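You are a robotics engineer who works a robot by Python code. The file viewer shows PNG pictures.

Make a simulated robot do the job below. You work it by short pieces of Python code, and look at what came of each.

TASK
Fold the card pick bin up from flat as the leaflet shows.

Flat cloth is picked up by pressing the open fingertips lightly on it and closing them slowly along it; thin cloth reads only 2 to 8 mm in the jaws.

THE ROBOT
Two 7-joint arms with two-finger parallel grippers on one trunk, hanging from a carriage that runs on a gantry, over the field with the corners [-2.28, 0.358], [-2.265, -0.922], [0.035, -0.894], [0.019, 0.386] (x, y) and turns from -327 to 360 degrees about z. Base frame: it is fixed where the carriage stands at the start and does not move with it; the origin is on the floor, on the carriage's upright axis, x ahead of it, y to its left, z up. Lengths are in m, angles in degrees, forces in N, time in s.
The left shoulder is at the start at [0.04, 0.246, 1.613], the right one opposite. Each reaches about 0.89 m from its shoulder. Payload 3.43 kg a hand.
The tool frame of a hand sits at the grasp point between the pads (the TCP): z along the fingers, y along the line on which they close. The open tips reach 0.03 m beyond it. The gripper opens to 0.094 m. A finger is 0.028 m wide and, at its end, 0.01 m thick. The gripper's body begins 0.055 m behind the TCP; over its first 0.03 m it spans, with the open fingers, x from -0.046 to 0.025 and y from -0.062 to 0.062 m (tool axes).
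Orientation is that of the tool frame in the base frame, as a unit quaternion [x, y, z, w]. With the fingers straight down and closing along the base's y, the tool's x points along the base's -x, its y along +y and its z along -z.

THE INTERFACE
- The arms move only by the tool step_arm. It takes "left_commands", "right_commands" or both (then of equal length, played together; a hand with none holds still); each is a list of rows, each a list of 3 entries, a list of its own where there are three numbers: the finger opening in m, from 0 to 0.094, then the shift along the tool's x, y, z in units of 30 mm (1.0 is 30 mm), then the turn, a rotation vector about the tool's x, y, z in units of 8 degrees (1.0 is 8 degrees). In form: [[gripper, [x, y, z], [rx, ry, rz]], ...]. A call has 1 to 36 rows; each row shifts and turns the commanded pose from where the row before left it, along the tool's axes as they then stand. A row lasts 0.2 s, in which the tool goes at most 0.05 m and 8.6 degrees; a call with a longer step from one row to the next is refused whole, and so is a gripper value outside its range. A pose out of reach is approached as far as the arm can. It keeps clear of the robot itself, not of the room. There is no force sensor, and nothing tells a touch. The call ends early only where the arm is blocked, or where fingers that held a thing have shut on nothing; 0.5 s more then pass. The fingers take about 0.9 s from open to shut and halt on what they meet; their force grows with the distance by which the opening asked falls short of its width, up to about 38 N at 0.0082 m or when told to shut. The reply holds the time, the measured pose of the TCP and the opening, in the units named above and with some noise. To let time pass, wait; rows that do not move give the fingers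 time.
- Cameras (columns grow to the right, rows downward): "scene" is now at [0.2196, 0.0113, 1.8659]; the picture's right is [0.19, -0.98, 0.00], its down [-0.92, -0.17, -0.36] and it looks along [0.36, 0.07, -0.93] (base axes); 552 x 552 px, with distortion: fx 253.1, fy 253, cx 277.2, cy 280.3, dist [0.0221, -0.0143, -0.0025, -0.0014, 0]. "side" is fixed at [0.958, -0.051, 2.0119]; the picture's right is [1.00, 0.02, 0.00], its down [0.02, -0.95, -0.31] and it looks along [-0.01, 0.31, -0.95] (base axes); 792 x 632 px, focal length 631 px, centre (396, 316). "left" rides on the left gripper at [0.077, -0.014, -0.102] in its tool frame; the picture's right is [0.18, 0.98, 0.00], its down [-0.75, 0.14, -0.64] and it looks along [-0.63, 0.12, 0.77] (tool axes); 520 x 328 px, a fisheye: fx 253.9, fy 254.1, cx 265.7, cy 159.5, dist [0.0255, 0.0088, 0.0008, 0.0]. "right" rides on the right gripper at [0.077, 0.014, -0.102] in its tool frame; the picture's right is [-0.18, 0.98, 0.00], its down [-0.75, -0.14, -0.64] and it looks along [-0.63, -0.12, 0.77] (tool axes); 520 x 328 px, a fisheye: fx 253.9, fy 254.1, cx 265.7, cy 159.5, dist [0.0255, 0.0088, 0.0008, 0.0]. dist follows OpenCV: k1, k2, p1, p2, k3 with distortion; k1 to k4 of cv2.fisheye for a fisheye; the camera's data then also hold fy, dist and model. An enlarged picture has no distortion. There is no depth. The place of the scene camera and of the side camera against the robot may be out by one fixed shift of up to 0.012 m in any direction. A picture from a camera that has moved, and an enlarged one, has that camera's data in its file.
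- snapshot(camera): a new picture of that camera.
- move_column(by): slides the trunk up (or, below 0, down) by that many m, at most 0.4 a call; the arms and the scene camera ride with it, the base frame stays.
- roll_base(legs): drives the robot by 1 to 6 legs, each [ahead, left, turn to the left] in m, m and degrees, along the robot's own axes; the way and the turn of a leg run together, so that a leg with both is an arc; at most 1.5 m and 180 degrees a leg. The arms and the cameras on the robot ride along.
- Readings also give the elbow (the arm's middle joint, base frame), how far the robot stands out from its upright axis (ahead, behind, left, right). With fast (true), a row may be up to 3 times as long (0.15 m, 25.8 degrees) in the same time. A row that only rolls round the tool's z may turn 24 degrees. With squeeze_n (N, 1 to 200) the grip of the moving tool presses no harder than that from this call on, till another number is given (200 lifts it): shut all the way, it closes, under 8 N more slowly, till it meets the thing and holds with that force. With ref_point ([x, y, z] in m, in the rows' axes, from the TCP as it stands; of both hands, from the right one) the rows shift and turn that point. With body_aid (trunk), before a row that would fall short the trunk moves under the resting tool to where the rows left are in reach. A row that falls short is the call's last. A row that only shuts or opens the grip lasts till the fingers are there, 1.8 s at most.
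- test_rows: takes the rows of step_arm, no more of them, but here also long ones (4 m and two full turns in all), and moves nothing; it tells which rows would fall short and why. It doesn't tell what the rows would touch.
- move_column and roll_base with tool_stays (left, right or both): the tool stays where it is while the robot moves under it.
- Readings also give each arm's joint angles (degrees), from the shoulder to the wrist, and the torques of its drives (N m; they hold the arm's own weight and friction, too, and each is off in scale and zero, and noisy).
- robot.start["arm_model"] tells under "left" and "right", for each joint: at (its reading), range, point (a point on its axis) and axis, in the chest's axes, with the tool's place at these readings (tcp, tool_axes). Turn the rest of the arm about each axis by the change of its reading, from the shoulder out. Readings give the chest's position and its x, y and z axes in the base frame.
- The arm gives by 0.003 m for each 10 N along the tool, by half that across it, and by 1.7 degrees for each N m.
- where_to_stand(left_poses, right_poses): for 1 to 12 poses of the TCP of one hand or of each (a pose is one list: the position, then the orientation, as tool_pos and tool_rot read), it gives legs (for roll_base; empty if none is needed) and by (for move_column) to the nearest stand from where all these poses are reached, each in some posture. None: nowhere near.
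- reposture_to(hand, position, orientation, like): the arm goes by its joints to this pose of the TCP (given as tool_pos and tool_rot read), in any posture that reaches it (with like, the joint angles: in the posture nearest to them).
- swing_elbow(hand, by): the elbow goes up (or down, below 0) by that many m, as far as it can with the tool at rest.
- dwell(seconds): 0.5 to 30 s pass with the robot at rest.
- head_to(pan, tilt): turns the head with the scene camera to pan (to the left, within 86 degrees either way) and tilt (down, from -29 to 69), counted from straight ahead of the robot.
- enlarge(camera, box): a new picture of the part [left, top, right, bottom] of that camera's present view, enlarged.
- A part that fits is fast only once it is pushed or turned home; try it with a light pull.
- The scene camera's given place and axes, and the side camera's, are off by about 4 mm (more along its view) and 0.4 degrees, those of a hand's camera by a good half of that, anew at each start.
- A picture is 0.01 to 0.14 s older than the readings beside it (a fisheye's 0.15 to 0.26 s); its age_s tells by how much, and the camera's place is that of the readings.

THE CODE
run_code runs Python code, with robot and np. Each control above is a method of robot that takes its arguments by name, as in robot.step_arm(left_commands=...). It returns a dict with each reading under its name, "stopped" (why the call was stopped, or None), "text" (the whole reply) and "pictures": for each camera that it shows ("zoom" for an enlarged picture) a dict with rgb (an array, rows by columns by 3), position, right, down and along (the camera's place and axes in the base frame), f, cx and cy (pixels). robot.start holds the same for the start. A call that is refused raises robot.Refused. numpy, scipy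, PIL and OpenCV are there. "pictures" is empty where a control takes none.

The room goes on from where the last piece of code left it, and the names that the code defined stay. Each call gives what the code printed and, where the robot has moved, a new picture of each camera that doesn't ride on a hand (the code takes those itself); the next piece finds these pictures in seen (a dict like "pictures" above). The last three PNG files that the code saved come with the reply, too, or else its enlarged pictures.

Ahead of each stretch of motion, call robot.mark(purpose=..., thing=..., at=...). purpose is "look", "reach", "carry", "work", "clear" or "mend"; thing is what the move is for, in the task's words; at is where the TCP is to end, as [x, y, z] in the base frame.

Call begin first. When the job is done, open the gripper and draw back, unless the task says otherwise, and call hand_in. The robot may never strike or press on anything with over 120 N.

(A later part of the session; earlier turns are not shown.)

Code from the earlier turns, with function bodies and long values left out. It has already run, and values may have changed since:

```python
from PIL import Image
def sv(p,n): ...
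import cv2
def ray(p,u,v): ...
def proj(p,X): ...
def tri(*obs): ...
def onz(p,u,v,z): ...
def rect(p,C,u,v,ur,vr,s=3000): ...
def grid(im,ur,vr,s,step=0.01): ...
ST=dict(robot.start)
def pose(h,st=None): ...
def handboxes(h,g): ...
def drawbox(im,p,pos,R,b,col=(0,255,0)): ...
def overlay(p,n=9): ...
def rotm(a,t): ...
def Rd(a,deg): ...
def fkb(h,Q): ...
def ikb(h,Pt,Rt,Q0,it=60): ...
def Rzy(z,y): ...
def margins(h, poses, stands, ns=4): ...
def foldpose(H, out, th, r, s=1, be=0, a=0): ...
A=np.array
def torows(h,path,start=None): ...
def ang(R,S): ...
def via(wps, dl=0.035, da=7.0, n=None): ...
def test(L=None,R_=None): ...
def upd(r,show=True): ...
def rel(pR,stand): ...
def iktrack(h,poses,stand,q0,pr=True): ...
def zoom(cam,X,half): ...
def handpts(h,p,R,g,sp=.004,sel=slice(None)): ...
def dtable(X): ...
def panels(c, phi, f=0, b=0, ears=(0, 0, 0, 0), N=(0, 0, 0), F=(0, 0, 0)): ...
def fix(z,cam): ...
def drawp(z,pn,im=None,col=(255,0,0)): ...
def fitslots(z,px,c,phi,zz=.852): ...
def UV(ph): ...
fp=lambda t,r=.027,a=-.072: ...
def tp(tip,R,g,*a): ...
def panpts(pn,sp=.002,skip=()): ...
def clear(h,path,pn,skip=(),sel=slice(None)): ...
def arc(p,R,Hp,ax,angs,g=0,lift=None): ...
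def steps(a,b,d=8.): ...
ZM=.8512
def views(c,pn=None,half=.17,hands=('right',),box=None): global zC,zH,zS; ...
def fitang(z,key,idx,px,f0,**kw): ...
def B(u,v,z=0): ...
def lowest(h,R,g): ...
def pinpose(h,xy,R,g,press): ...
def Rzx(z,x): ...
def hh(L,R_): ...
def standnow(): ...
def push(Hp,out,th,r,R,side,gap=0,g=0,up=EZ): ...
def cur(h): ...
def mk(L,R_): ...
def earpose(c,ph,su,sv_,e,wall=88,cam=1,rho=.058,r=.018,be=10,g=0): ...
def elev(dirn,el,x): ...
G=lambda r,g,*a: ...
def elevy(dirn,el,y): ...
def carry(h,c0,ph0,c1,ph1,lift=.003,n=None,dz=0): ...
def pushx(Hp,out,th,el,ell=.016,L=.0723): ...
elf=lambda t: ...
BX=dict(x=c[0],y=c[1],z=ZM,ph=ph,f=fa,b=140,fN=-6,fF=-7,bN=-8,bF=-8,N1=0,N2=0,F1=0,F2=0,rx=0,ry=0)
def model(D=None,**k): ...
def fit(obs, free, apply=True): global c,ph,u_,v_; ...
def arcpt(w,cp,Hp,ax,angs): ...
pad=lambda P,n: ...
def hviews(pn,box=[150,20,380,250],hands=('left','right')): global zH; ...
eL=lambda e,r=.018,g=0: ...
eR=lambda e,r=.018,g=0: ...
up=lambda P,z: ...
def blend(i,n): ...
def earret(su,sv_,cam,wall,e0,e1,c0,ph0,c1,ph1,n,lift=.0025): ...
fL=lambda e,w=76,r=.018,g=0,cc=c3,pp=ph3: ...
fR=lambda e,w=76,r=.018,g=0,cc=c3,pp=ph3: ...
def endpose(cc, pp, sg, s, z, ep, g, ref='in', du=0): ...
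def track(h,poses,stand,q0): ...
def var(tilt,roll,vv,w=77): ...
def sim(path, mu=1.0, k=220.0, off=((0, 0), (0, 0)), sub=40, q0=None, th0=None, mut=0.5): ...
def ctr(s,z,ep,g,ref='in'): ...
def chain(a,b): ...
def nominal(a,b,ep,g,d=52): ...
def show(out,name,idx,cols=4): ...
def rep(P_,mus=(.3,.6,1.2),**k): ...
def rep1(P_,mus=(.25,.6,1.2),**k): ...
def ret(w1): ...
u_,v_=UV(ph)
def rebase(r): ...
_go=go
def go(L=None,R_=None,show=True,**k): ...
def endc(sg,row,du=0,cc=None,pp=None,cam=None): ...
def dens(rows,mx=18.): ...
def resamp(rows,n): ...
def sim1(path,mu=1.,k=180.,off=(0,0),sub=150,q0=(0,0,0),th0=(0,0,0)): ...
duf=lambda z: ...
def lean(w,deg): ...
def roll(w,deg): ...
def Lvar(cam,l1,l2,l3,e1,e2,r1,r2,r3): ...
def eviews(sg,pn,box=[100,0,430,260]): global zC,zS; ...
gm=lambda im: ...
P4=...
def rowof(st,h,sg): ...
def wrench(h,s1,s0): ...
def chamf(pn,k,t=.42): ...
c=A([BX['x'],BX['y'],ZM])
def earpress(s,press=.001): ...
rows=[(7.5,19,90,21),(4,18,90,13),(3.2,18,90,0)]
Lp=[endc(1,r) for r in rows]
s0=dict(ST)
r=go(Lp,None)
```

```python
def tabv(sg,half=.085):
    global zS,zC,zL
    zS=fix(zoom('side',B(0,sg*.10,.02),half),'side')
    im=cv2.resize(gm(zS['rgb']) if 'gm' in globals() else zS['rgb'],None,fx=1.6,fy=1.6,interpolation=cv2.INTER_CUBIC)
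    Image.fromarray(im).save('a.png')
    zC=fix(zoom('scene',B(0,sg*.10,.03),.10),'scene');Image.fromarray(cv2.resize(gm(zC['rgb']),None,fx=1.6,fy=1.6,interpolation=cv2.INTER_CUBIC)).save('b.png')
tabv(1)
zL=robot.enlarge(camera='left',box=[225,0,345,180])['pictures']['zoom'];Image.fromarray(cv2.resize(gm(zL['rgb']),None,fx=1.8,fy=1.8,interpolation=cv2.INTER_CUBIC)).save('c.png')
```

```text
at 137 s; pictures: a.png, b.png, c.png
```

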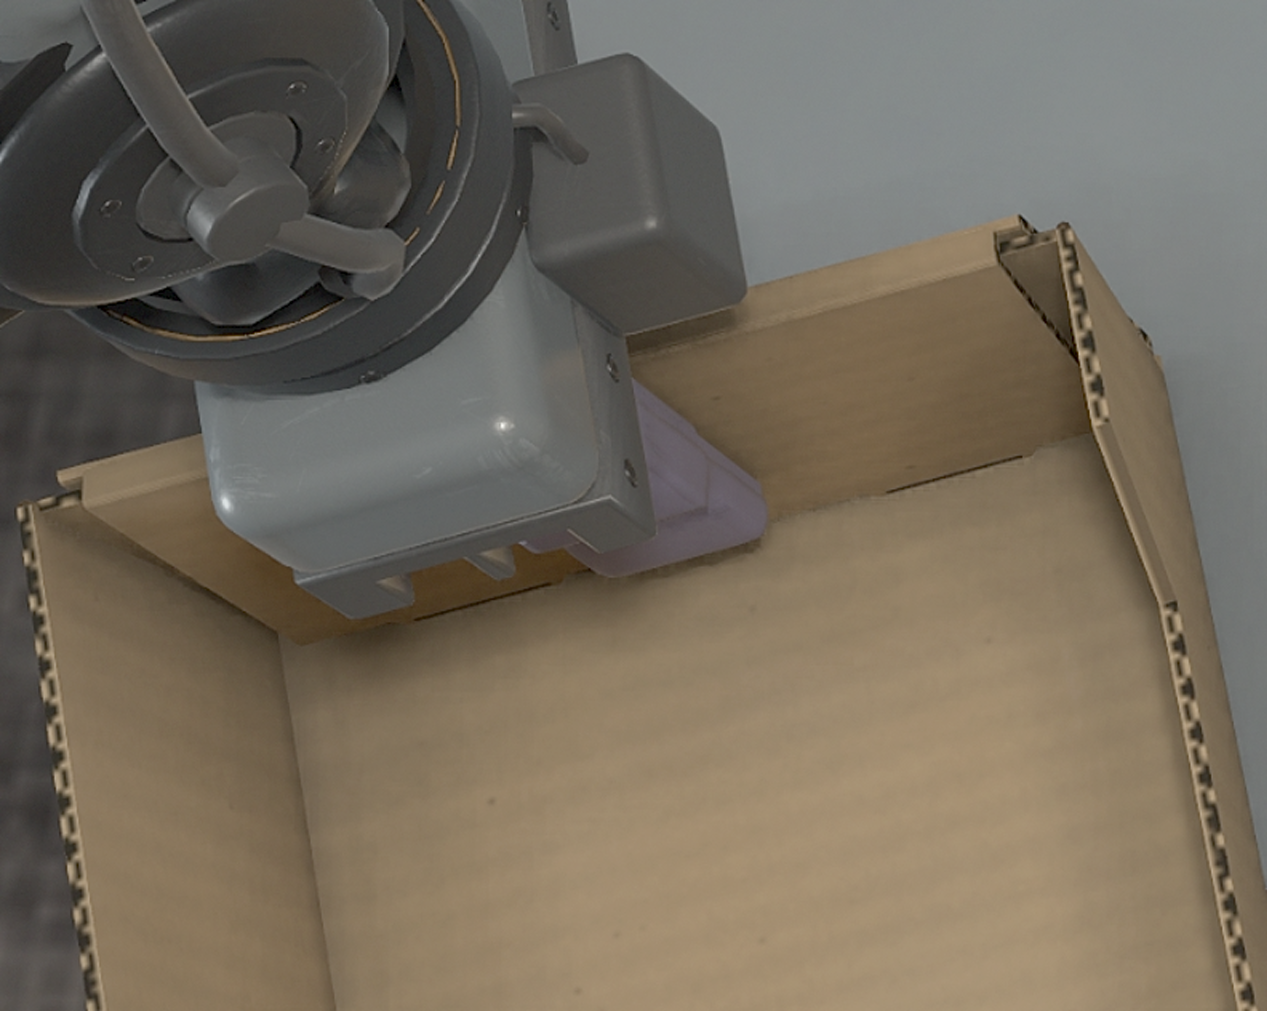

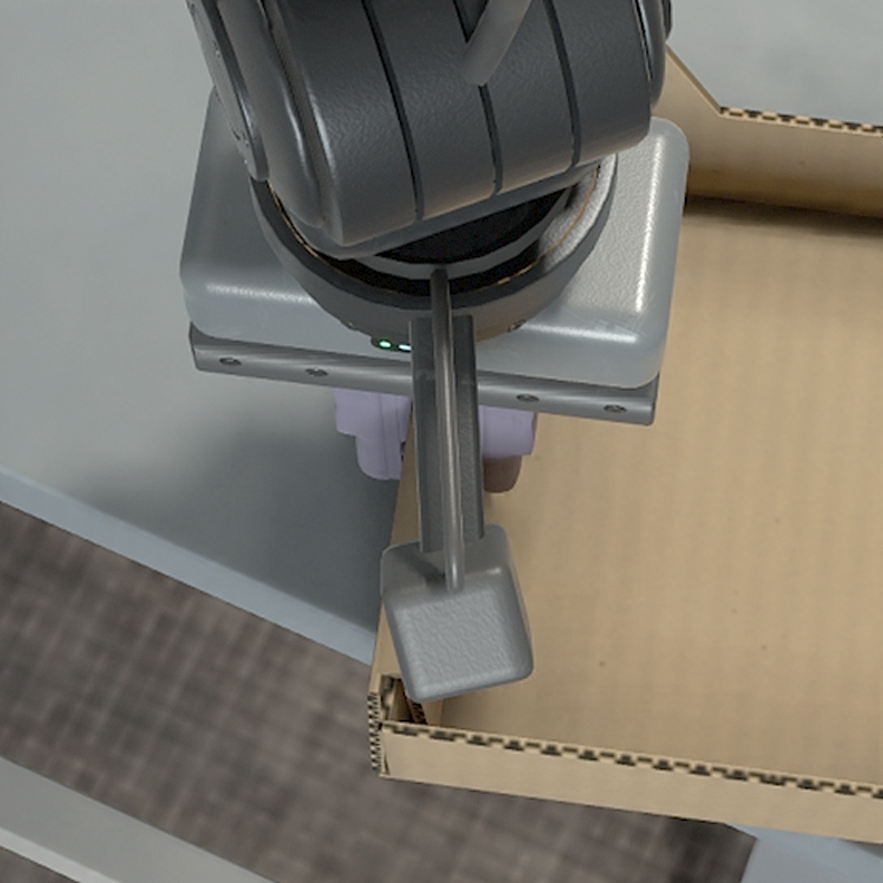

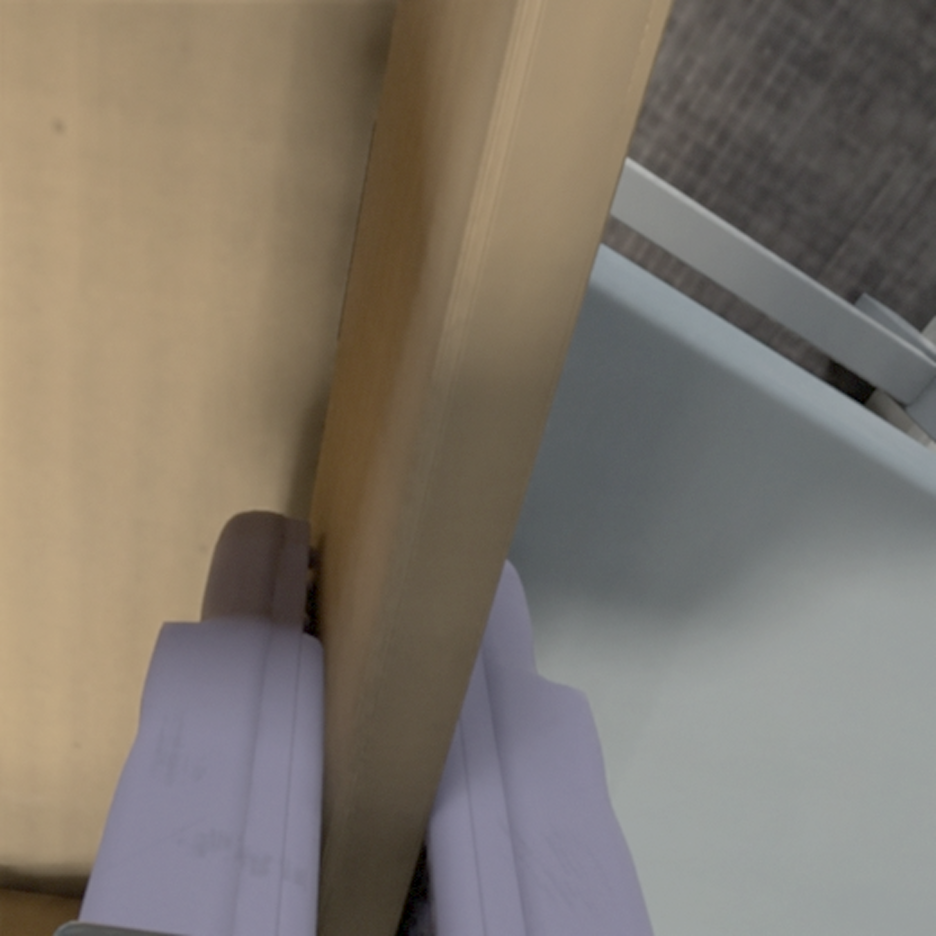

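```python
def onz(z,px,h):
    o,d=ray(z,*px);X=o+d*(ZM+h/1000-o[2])/d[2];return (A([(X-c)@u_,(X-c)@v_,h/1000])*1000).round(1)
for nm,px,h in [('inner lower left',(300,645),3),('tabL',(415,620),1.6),('tabL',(550,585),1.6),('tabR',(887,492),1.6),('tabR',(1022,457),1.6),('top in L',(84,506),74),('top in R',(997,262),74),('top out L',(57,470),74),('top out R',(1019,215),74)]:
    print(nm,onz(zS,A(px)/1.6,h))
z2=fix(zoom('side',B(.04,.10,.0),.03),'side');Image.fromarray(gm(z2['rgb'])).save('a.png')
z3=fix(zoom('side',B(-.045,.10,.0),.04),'side');Image.fromarray(gm(z3['rgb'])).save('b.png')
zL=robot.enlarge(camera='left',box=[240,0,360,90])['pictures']['zoom'];Image.fromarray(cv2.resize(gm(zL['rgb']),None,fx=1.8,fy=1.8,interpolation=cv2.INTER_CUBIC)).save('c.png')
```

```text
inner lower left [-69.5  96.1   3. ]
tabL [-50.6  95.5   1.6]
tabL [-27.6  95.2   1.6]
tabR [30.3 95.3  1.6]
tabR [53.5 95.   1.6]
top in L [-72.6 100.8  74. ]
top in R [ 74.9 100.2  74. ]
top out L [-75.9 108.   74. ]
top out R [ 79.8 107.1  74. ]
at 137 s; pictures: a.png, b.png, c.png
```

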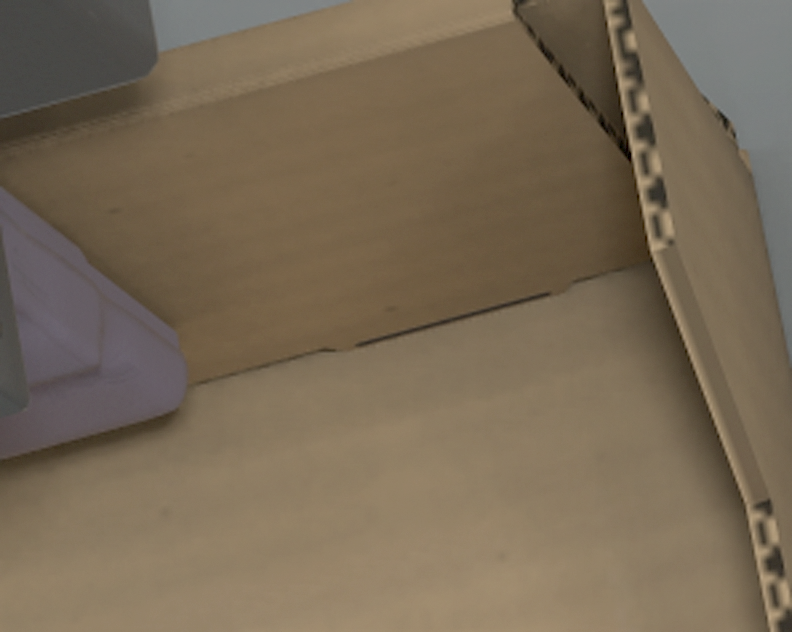

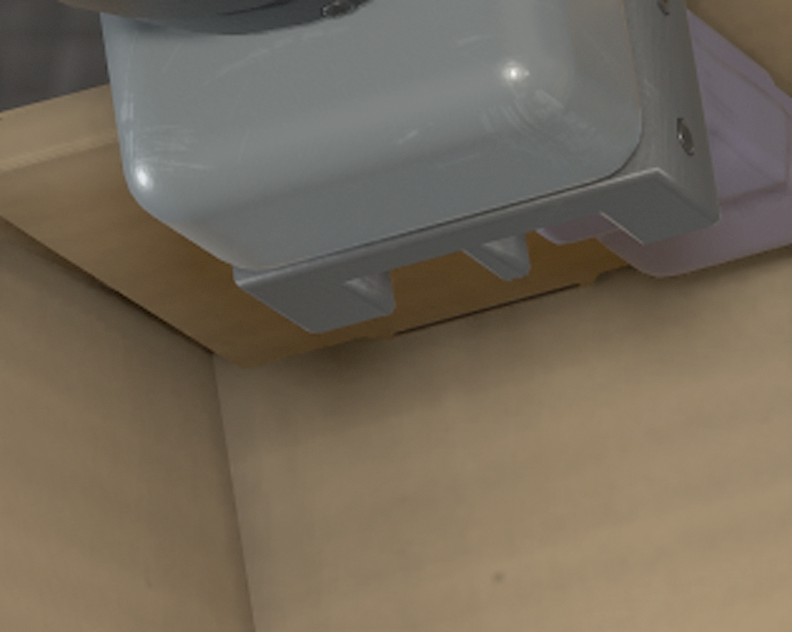

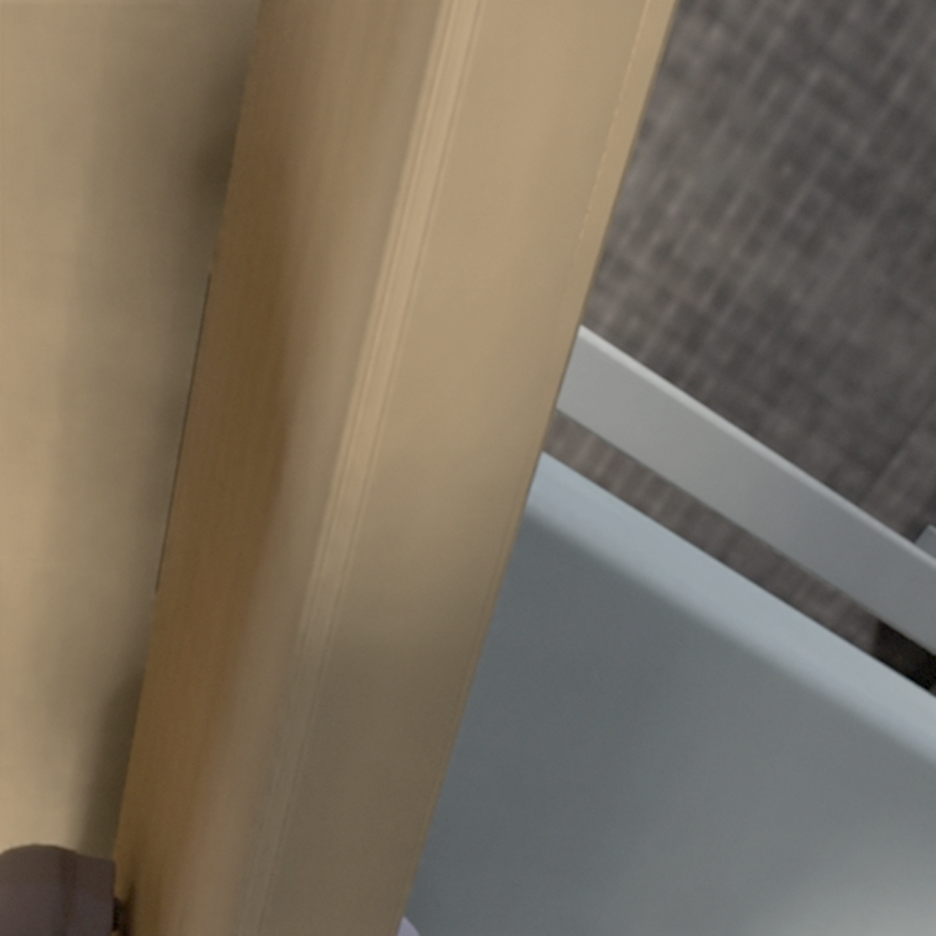

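```python
rows=[(3.2,18,90,19),(4,10,90,19),(3.6,4.5,90,19),(3.6,4.5,90,0)]
Lp=[endc(1,r) for r in rows]
s0=dict(ST)
robot.mark(purpose='work',thing='far inner wall of the card pick bin',at=[float(x) for x in Lp[-1][0]])
r=go(Lp,None,squeeze_n=200)
print([l for l in r['text'].split('\n') if not l.startswith(('left','right','chest','head','stands','robot x','trunk'))])
print(rowof(ST,'left',1)); wrench('left',ST,s0)
tabv(1)
z2=fix(zoom('side',B(.04,.10,.0),.03),'side');Image.fromarray(gm(z2['rgb'])).save('b.png')
z3=fix(zoom('side',B(-.045,.10,.0),.04),'side');Image.fromarray(gm(z3['rgb'])).save('c.png')
```

```text
t 138.5 base [0.0156, 0.0993, 14.7] chest [0.0214, 0.099, 1.3677]
left [0.4668, 0.2827, 0.8875] g 0.0127 q [67.0, 15.0, -94.1, 74.6, -73.9, -18.9, 150.5] tq [13.23, -4.25, 10.12, 2.09, 0.06, 0.33, 0.04] el [0.2769, 0.4826, 1.2332]
right [0.5321, 0.0769, 0.9489] g 0.0296 q [81.4, 28.2, -105.5, 89.3, -70.4, -7.9, 58.3] tq [15.98, -0.28, 6.0, 0.47, 0.39, 0.46, 0.1] el [0.4527, -0.1739, 1.3132]
 err left [2.6 0.7 1.8] mm [ 0.1 -0.1  0. ]
 err right [2.4 1.5 6. ] mm [-0.1 -0.7 -0.4]
['time: 138.5']
(array([ 3.6889,  6.3001, 90.0957, 12.7   ]), np.float64(2.7110574597966113))
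push u,v,z -1.7 -2.0 7.0 [0.1955]
push u,v,z -1.6 -2.9 7.0 [0.1596]
at 139 s; pictures: scene, side, a.png, b.png, c.png
```

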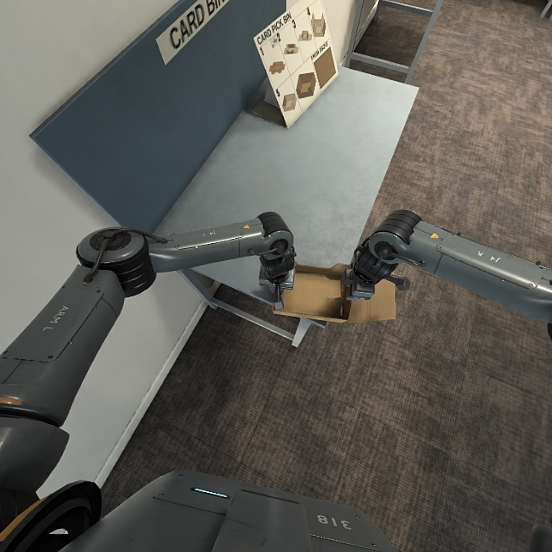

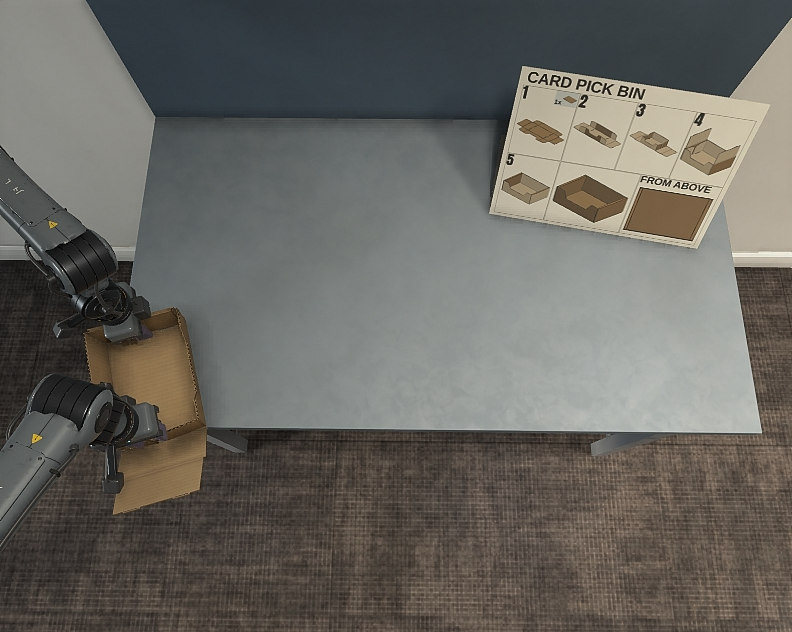

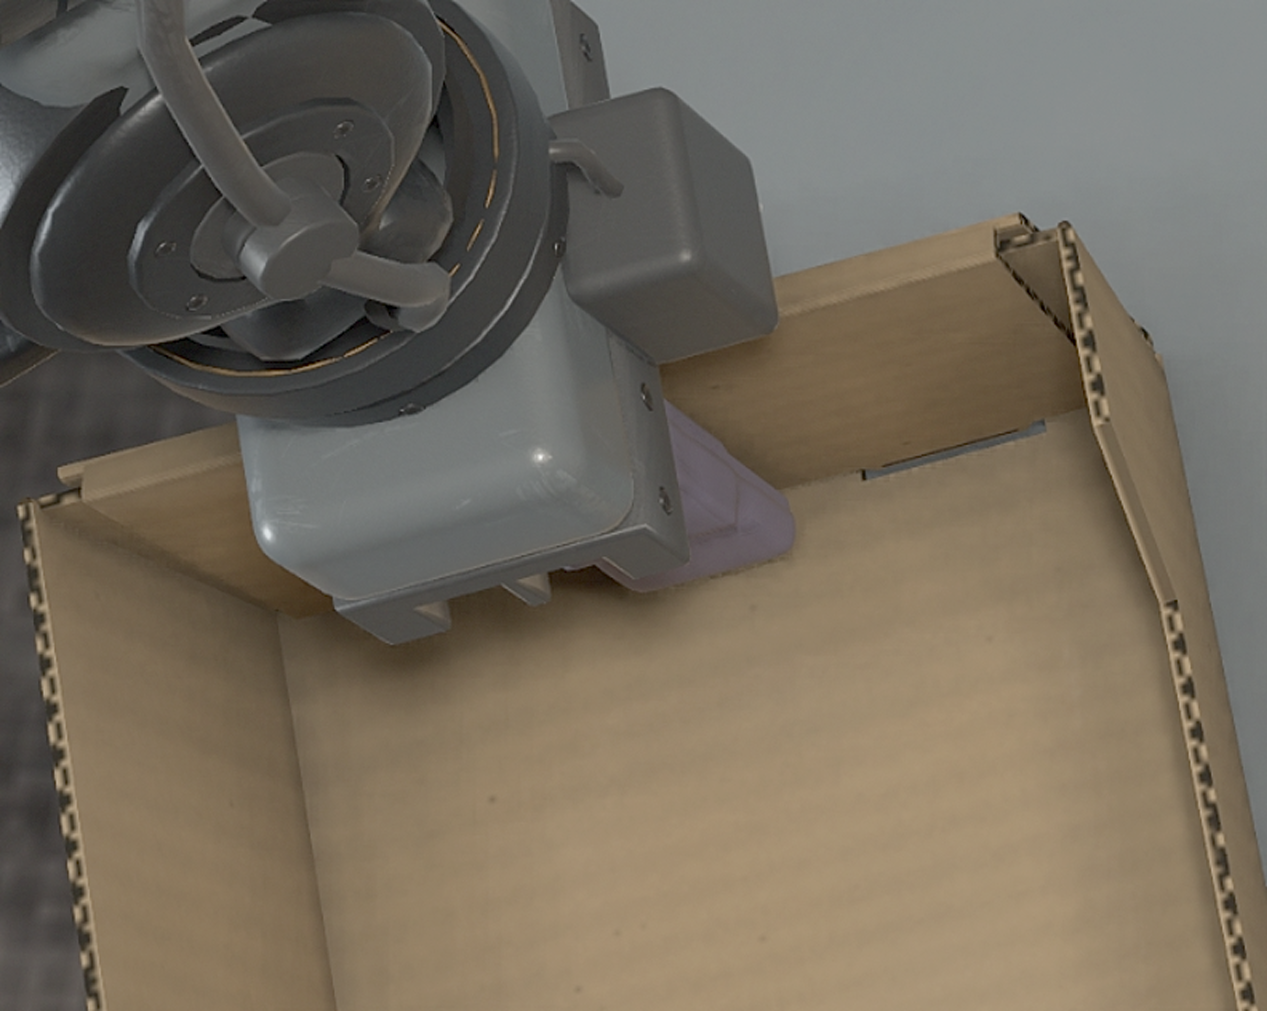

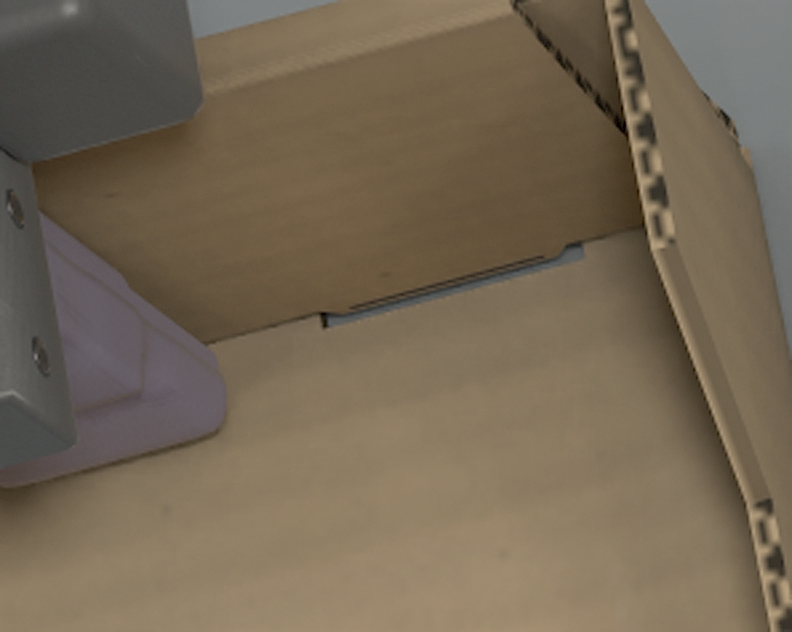

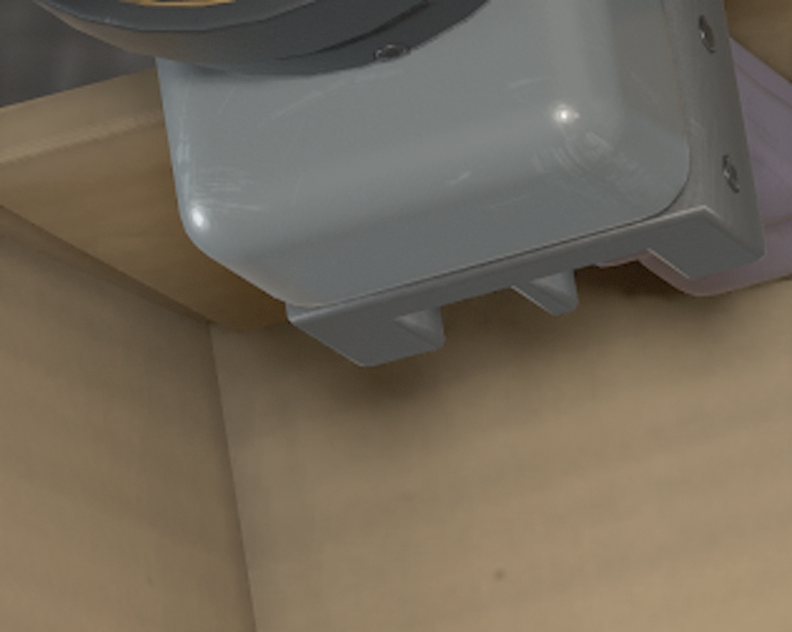

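```python
def crop(z,X,r=45,k=8):
    q=proj(z,X)[0];M=A([[k,0,k*(r-q[0])],[0,k,k*(r-q[1])]],float);return cv2.warpAffine(z['rgb'],M,(2*r*k,2*r*k),flags=cv2.INTER_CUBIC)
def avgzoom(cam,X,half,n=6):
    zs=[fix(zoom(cam,X,half),cam) for i in range(n)];z=zs[0];z['rgb']=np.mean([a['rgb'] for a in zs],0).round().astype(np.uint8);return z
def detail(sg):
    z=avgzoom('side',B(0,sg*.10,.03),.095)
    return z,np.hstack([gm(crop(z,B(-.074,sg*.105,.074),30,8)),gm(crop(z,B(.076,sg*.105,.074),30,8)),gm(crop(z,B(.041,sg*.101,.002),60,4))])
zD0,im0=detail(1);Image.fromarray(im0).save('a.png')
zL=robot.enlarge(camera='left',box=[255,0,365,80])['pictures']['zoom'];Image.fromarray(cv2.resize(gm(zL['rgb']),None,fx=1.5,fy=1.5,interpolation=cv2.INTER_CUBIC)).save('c.png')
zz=robot.snapshot(camera='left')['pictures']['left'];Image.fromarray(cv2.resize(gm(zz['rgb']),None,fx=2,fy=2,interpolation=cv2.INTER_CUBIC)).save('b.png')
```

```text
at 139 s; pictures: a.png, c.png, b.png
```

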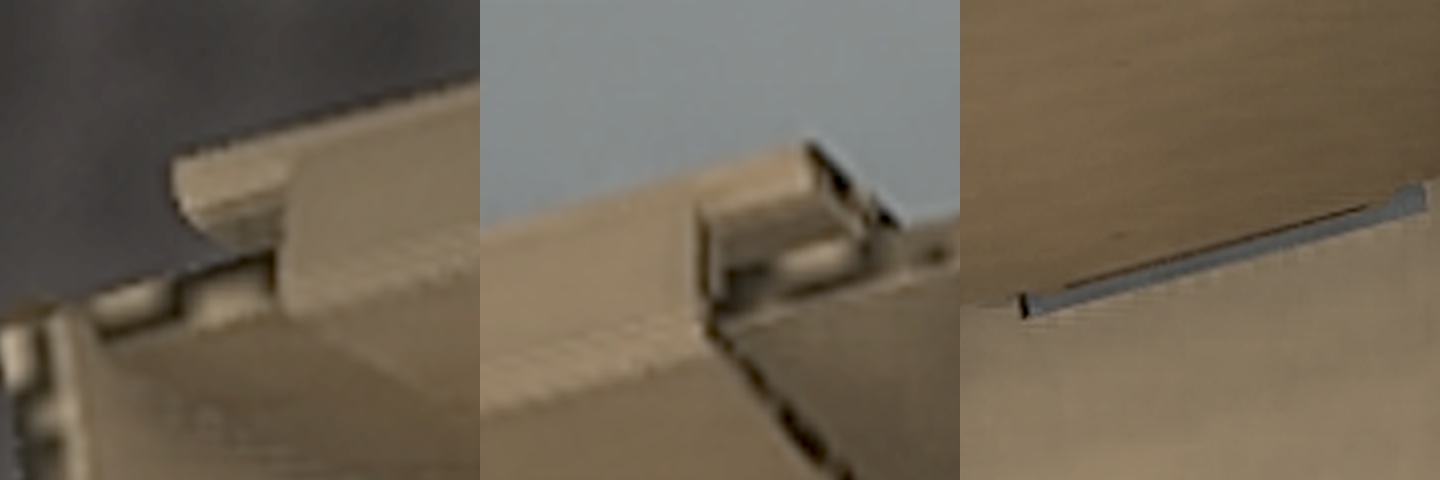

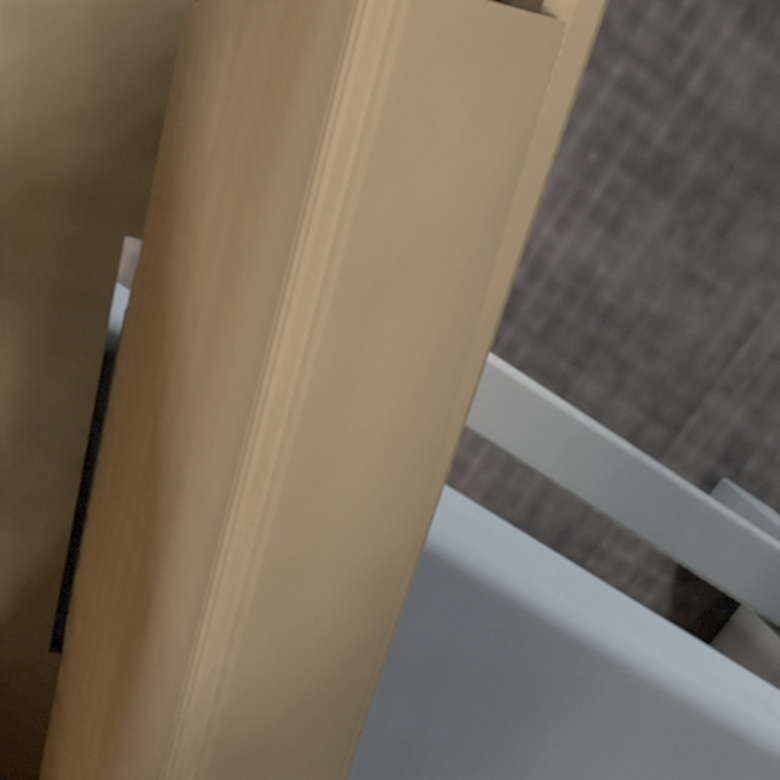

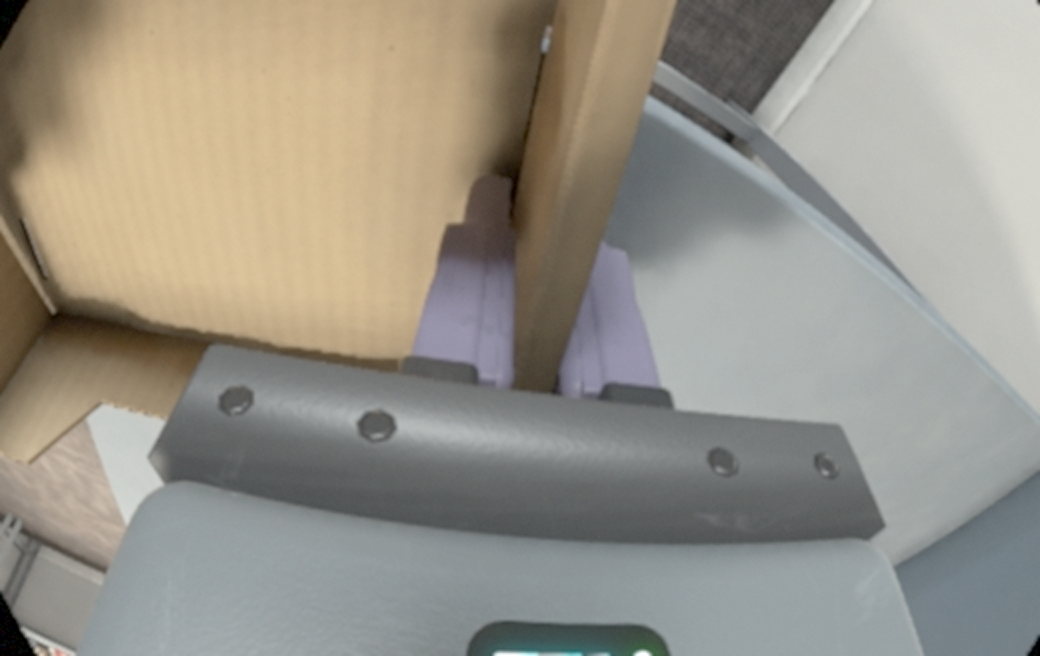

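```python
rows=[(3.6,-1,90,0),(3.6,-6.5,90,0),(3.6,-6.5,90,0)]
Lp=[endc(1,r) for r in rows]
s0=dict(ST)
robot.mark(purpose='work',thing='far inner wall of the card pick bin: press its tabs down into the slots',at=[float(x) for x in Lp[-1][0]])
r=_go(Lp,None,squeeze_n=18)
def extra(r): print([l for l in r['text'].split('\n') if not l.startswith(('left','right','chest','head','stands','robot x','trunk'))])
extra(r)
print(rowof(ST,'left',1)); wrench('left',ST,s0)
tabv(1)
zD1,im1=detail(1);Image.fromarray(np.vstack([im0,im1])).save('b.png')
zL=robot.enlarge(camera='left',box=[255,0,365,80])['pictures']['zoom'];Image.fromarray(cv2.resize(gm(zL['rgb']),None,fx=1.5,fy=1.5,interpolation=cv2.INTER_CUBIC)).save('c.png')
```

```text
t 139.5 base [0.0156, 0.0993, 14.7] chest [0.021, 0.1005, 1.3682]
left [0.4661, 0.2831, 0.8869] g 0.0133 q [66.7, 14.9, -94.0, 74.2, -73.7, -19.1, 150.4] tq [7.73, -2.8, 5.32, -2.12, 1.22, -0.18, 0.06] el [0.2807, 0.4823, 1.2329]
right [0.532, 0.0774, 0.9488] g 0.0297 q [81.4, 28.2, -105.5, 89.2, -70.4, -7.9, 58.3] tq [16.09, -0.59, 6.26, 0.54, 0.57, 0.47, 0.08] el [0.4527, -0.1739, 1.3132]
 err left [ 1.9  1.1 12.2] mm [ 0.3 -0.3  0.1]
 err right [2.3 2.  5.9] mm [-0.1 -0.5 -0.4]
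['time: 139.5']
(array([ 3.0548,  5.7008, 90.1743, 13.3   ]), np.float64(2.292423167508367))
push u,v,z 5.5 -2.9 -21.4 [1.3479]
push u,v,z 5.6 0.1 -21.4 [1.0574]
at 140 s; pictures: scene, side, a.png, b.png, c.png
```

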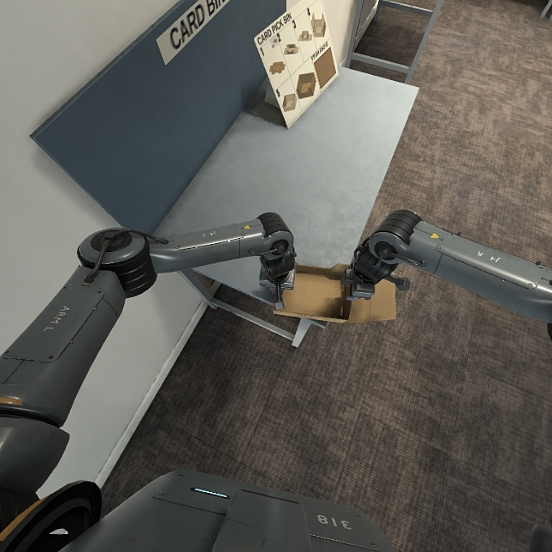

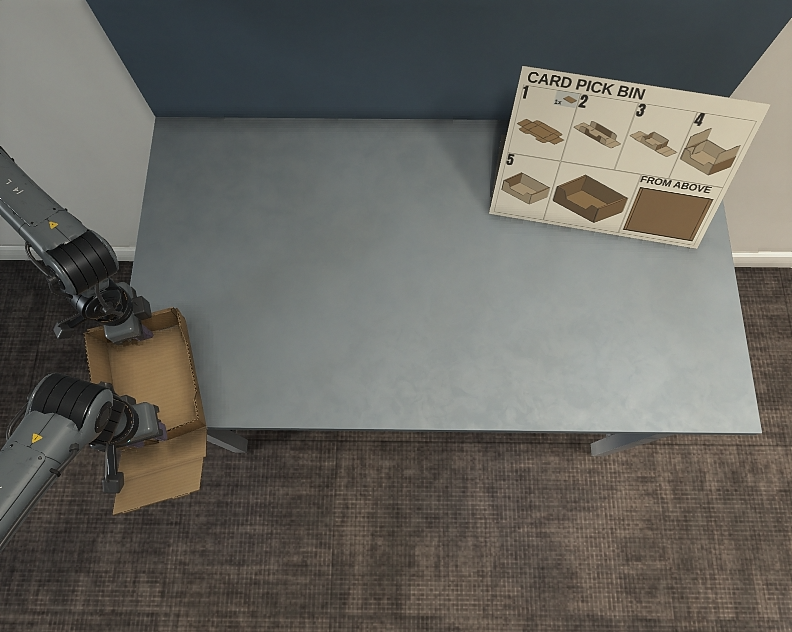

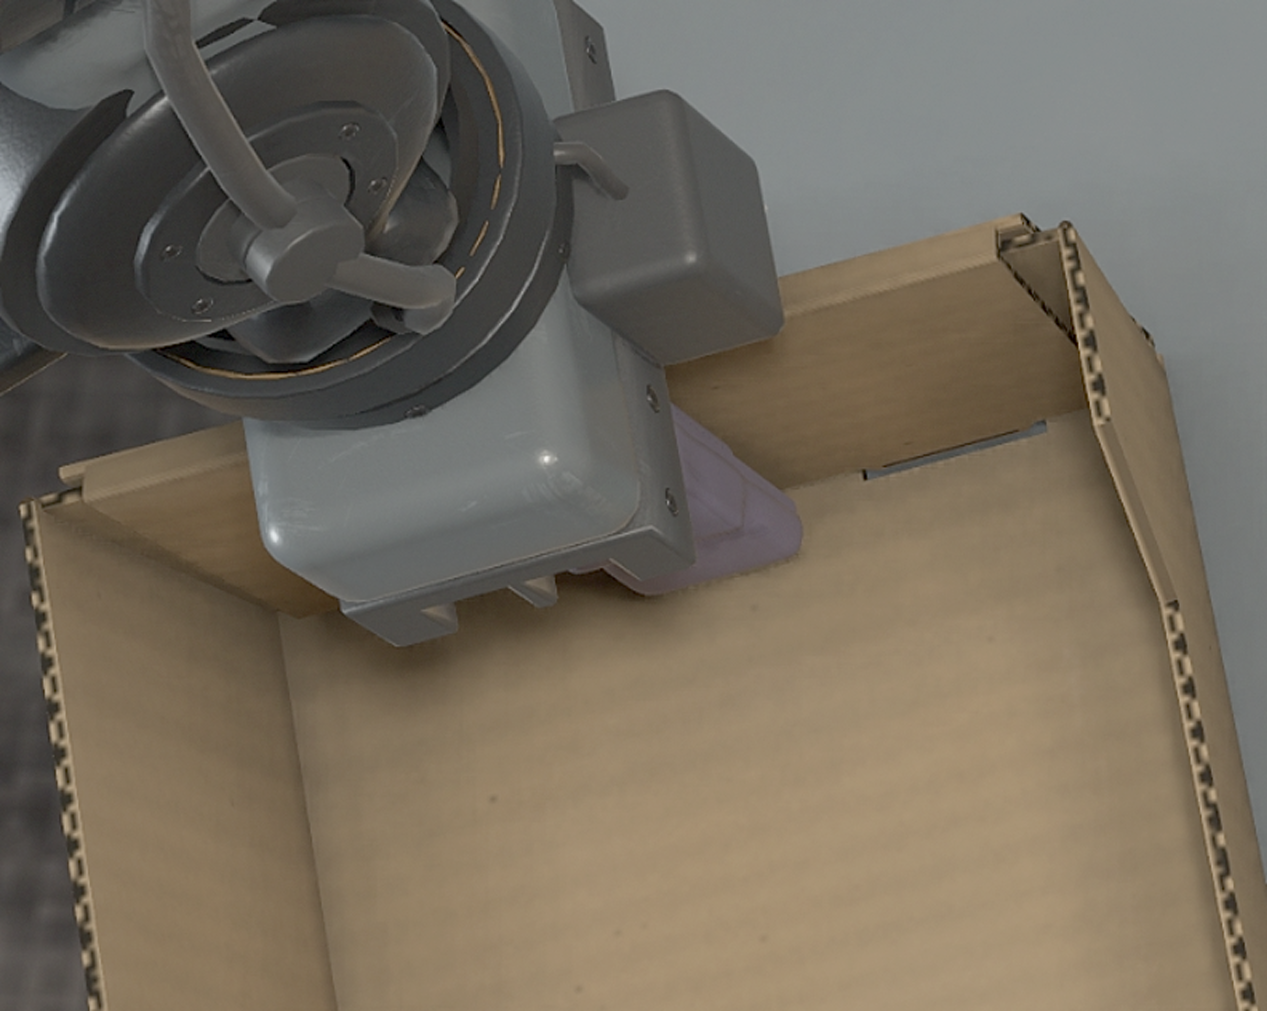

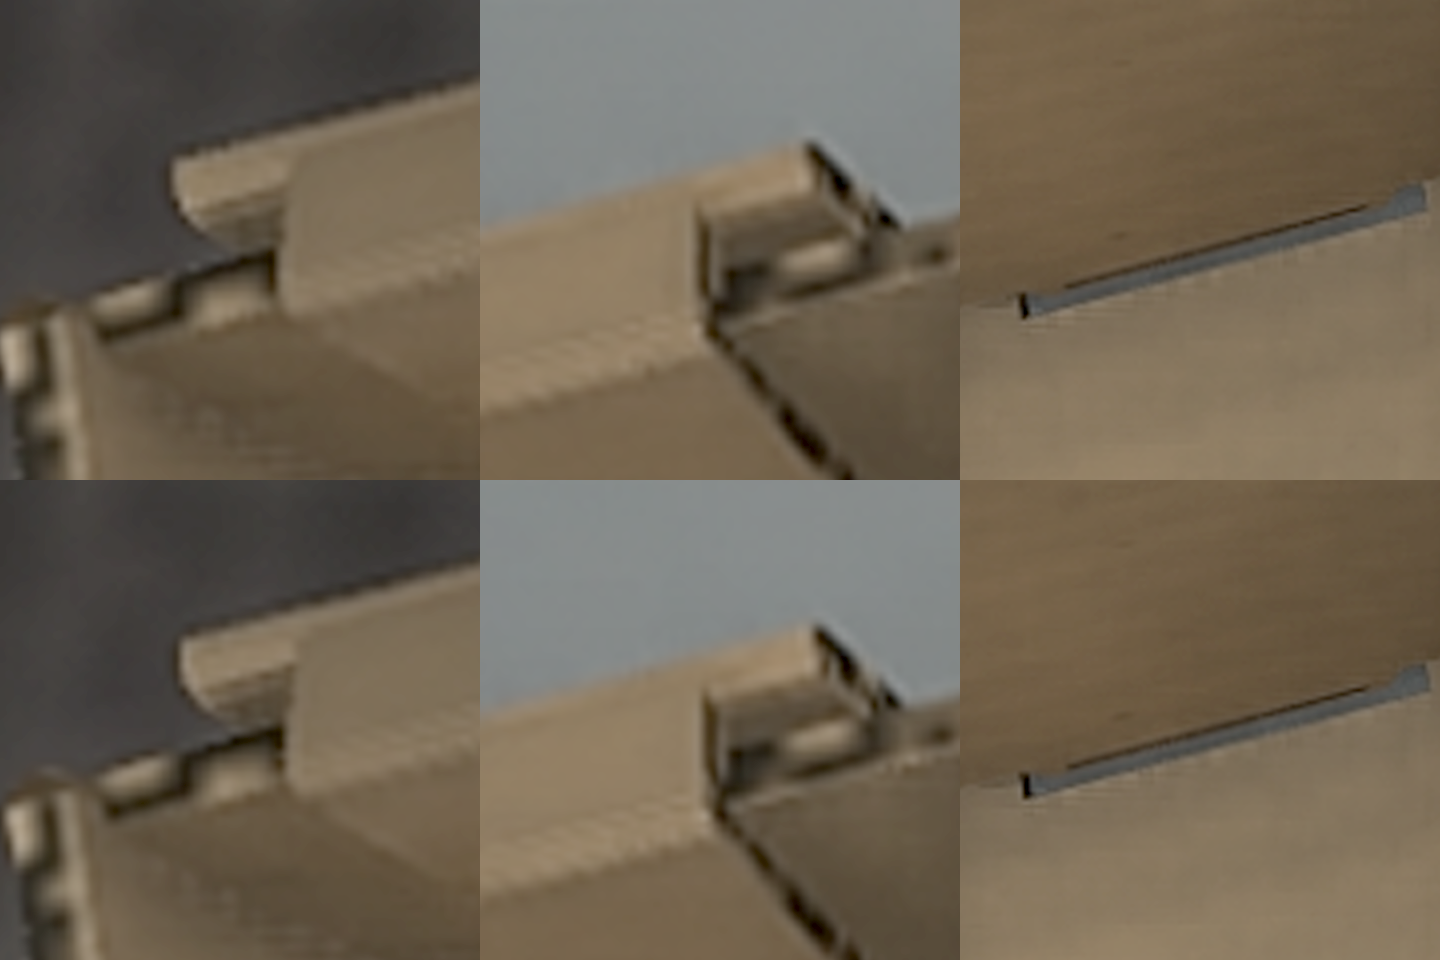

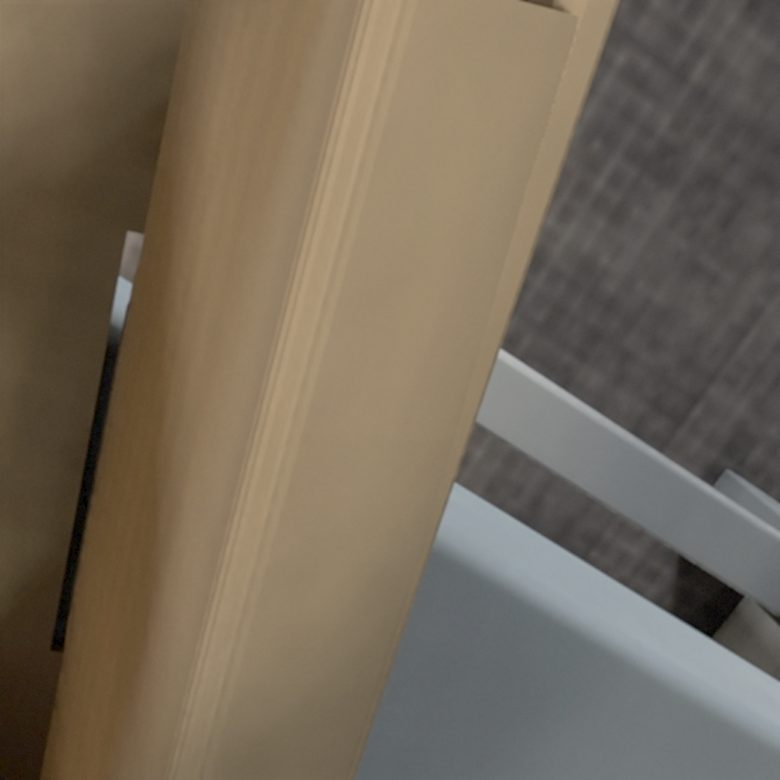

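```python
rows=[(3.6,-6.5,90,18.5),(3.6,4.5,90,18.5)]
Lp=[endc(1,r) for r in rows]
s0=dict(ST)
robot.mark(purpose='work',thing='far inner wall of the card pick bin: ease the pinch to check that it stays',at=[float(x) for x in Lp[-1][0]])
r=_go(Lp,None)
extra(r)
print(rowof(ST,'left',1)); wrench('left',ST,s0)
tabv(1)
zD2,im2=detail(1);Image.fromarray(np.vstack([im1,im2])).save('b.png')
zL=robot.enlarge(camera='left',box=[255,0,365,80])['pictures']['zoom'];Image.fromarray(cv2.resize(gm(zL['rgb']),None,fx=1.5,fy=1.5,interpolation=cv2.INTER_CUBIC)).save('c.png')
```

```text
t 140.9 base [0.0157, 0.0992, 14.7] chest [0.0208, 0.0981, 1.3683]
left [0.4659, 0.2818, 0.8879] g 0.0193 q [66.8, 15.0, -93.7, 74.3, -74.1, -18.8, 150.1] tq [12.68, -0.98, 9.01, 0.78, -0.54, -0.07, 0.0] el [0.2772, 0.4828, 1.2317]
right [0.5317, 0.0751, 0.9486] g 0.0303 q [81.4, 28.3, -105.5, 89.3, -70.3, -7.9, 58.3] tq [16.36, -0.27, 6.5, 0.2, 0.41, 0.32, 0.08] el [0.453, -0.1809, 1.3114]
 err left [ 1.7 -0.2  2.2] mm [-0.2 -0.  -0.1]
 err right [ 2.  -0.3  5.7] mm [-0.1 -0.7 -0.4]
['time: 140.9']
(array([ 4.4434,  6.7002, 89.7735, 19.3   ]), np.float64(1.4941137004222849))
push u,v,z -4.5 6.0 19.5 [1.258]
push u,v,z -4.5 3.3 19.2 [1.477]
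at 141 s; pictures: scene, side, a.png, b.png, c.png
```

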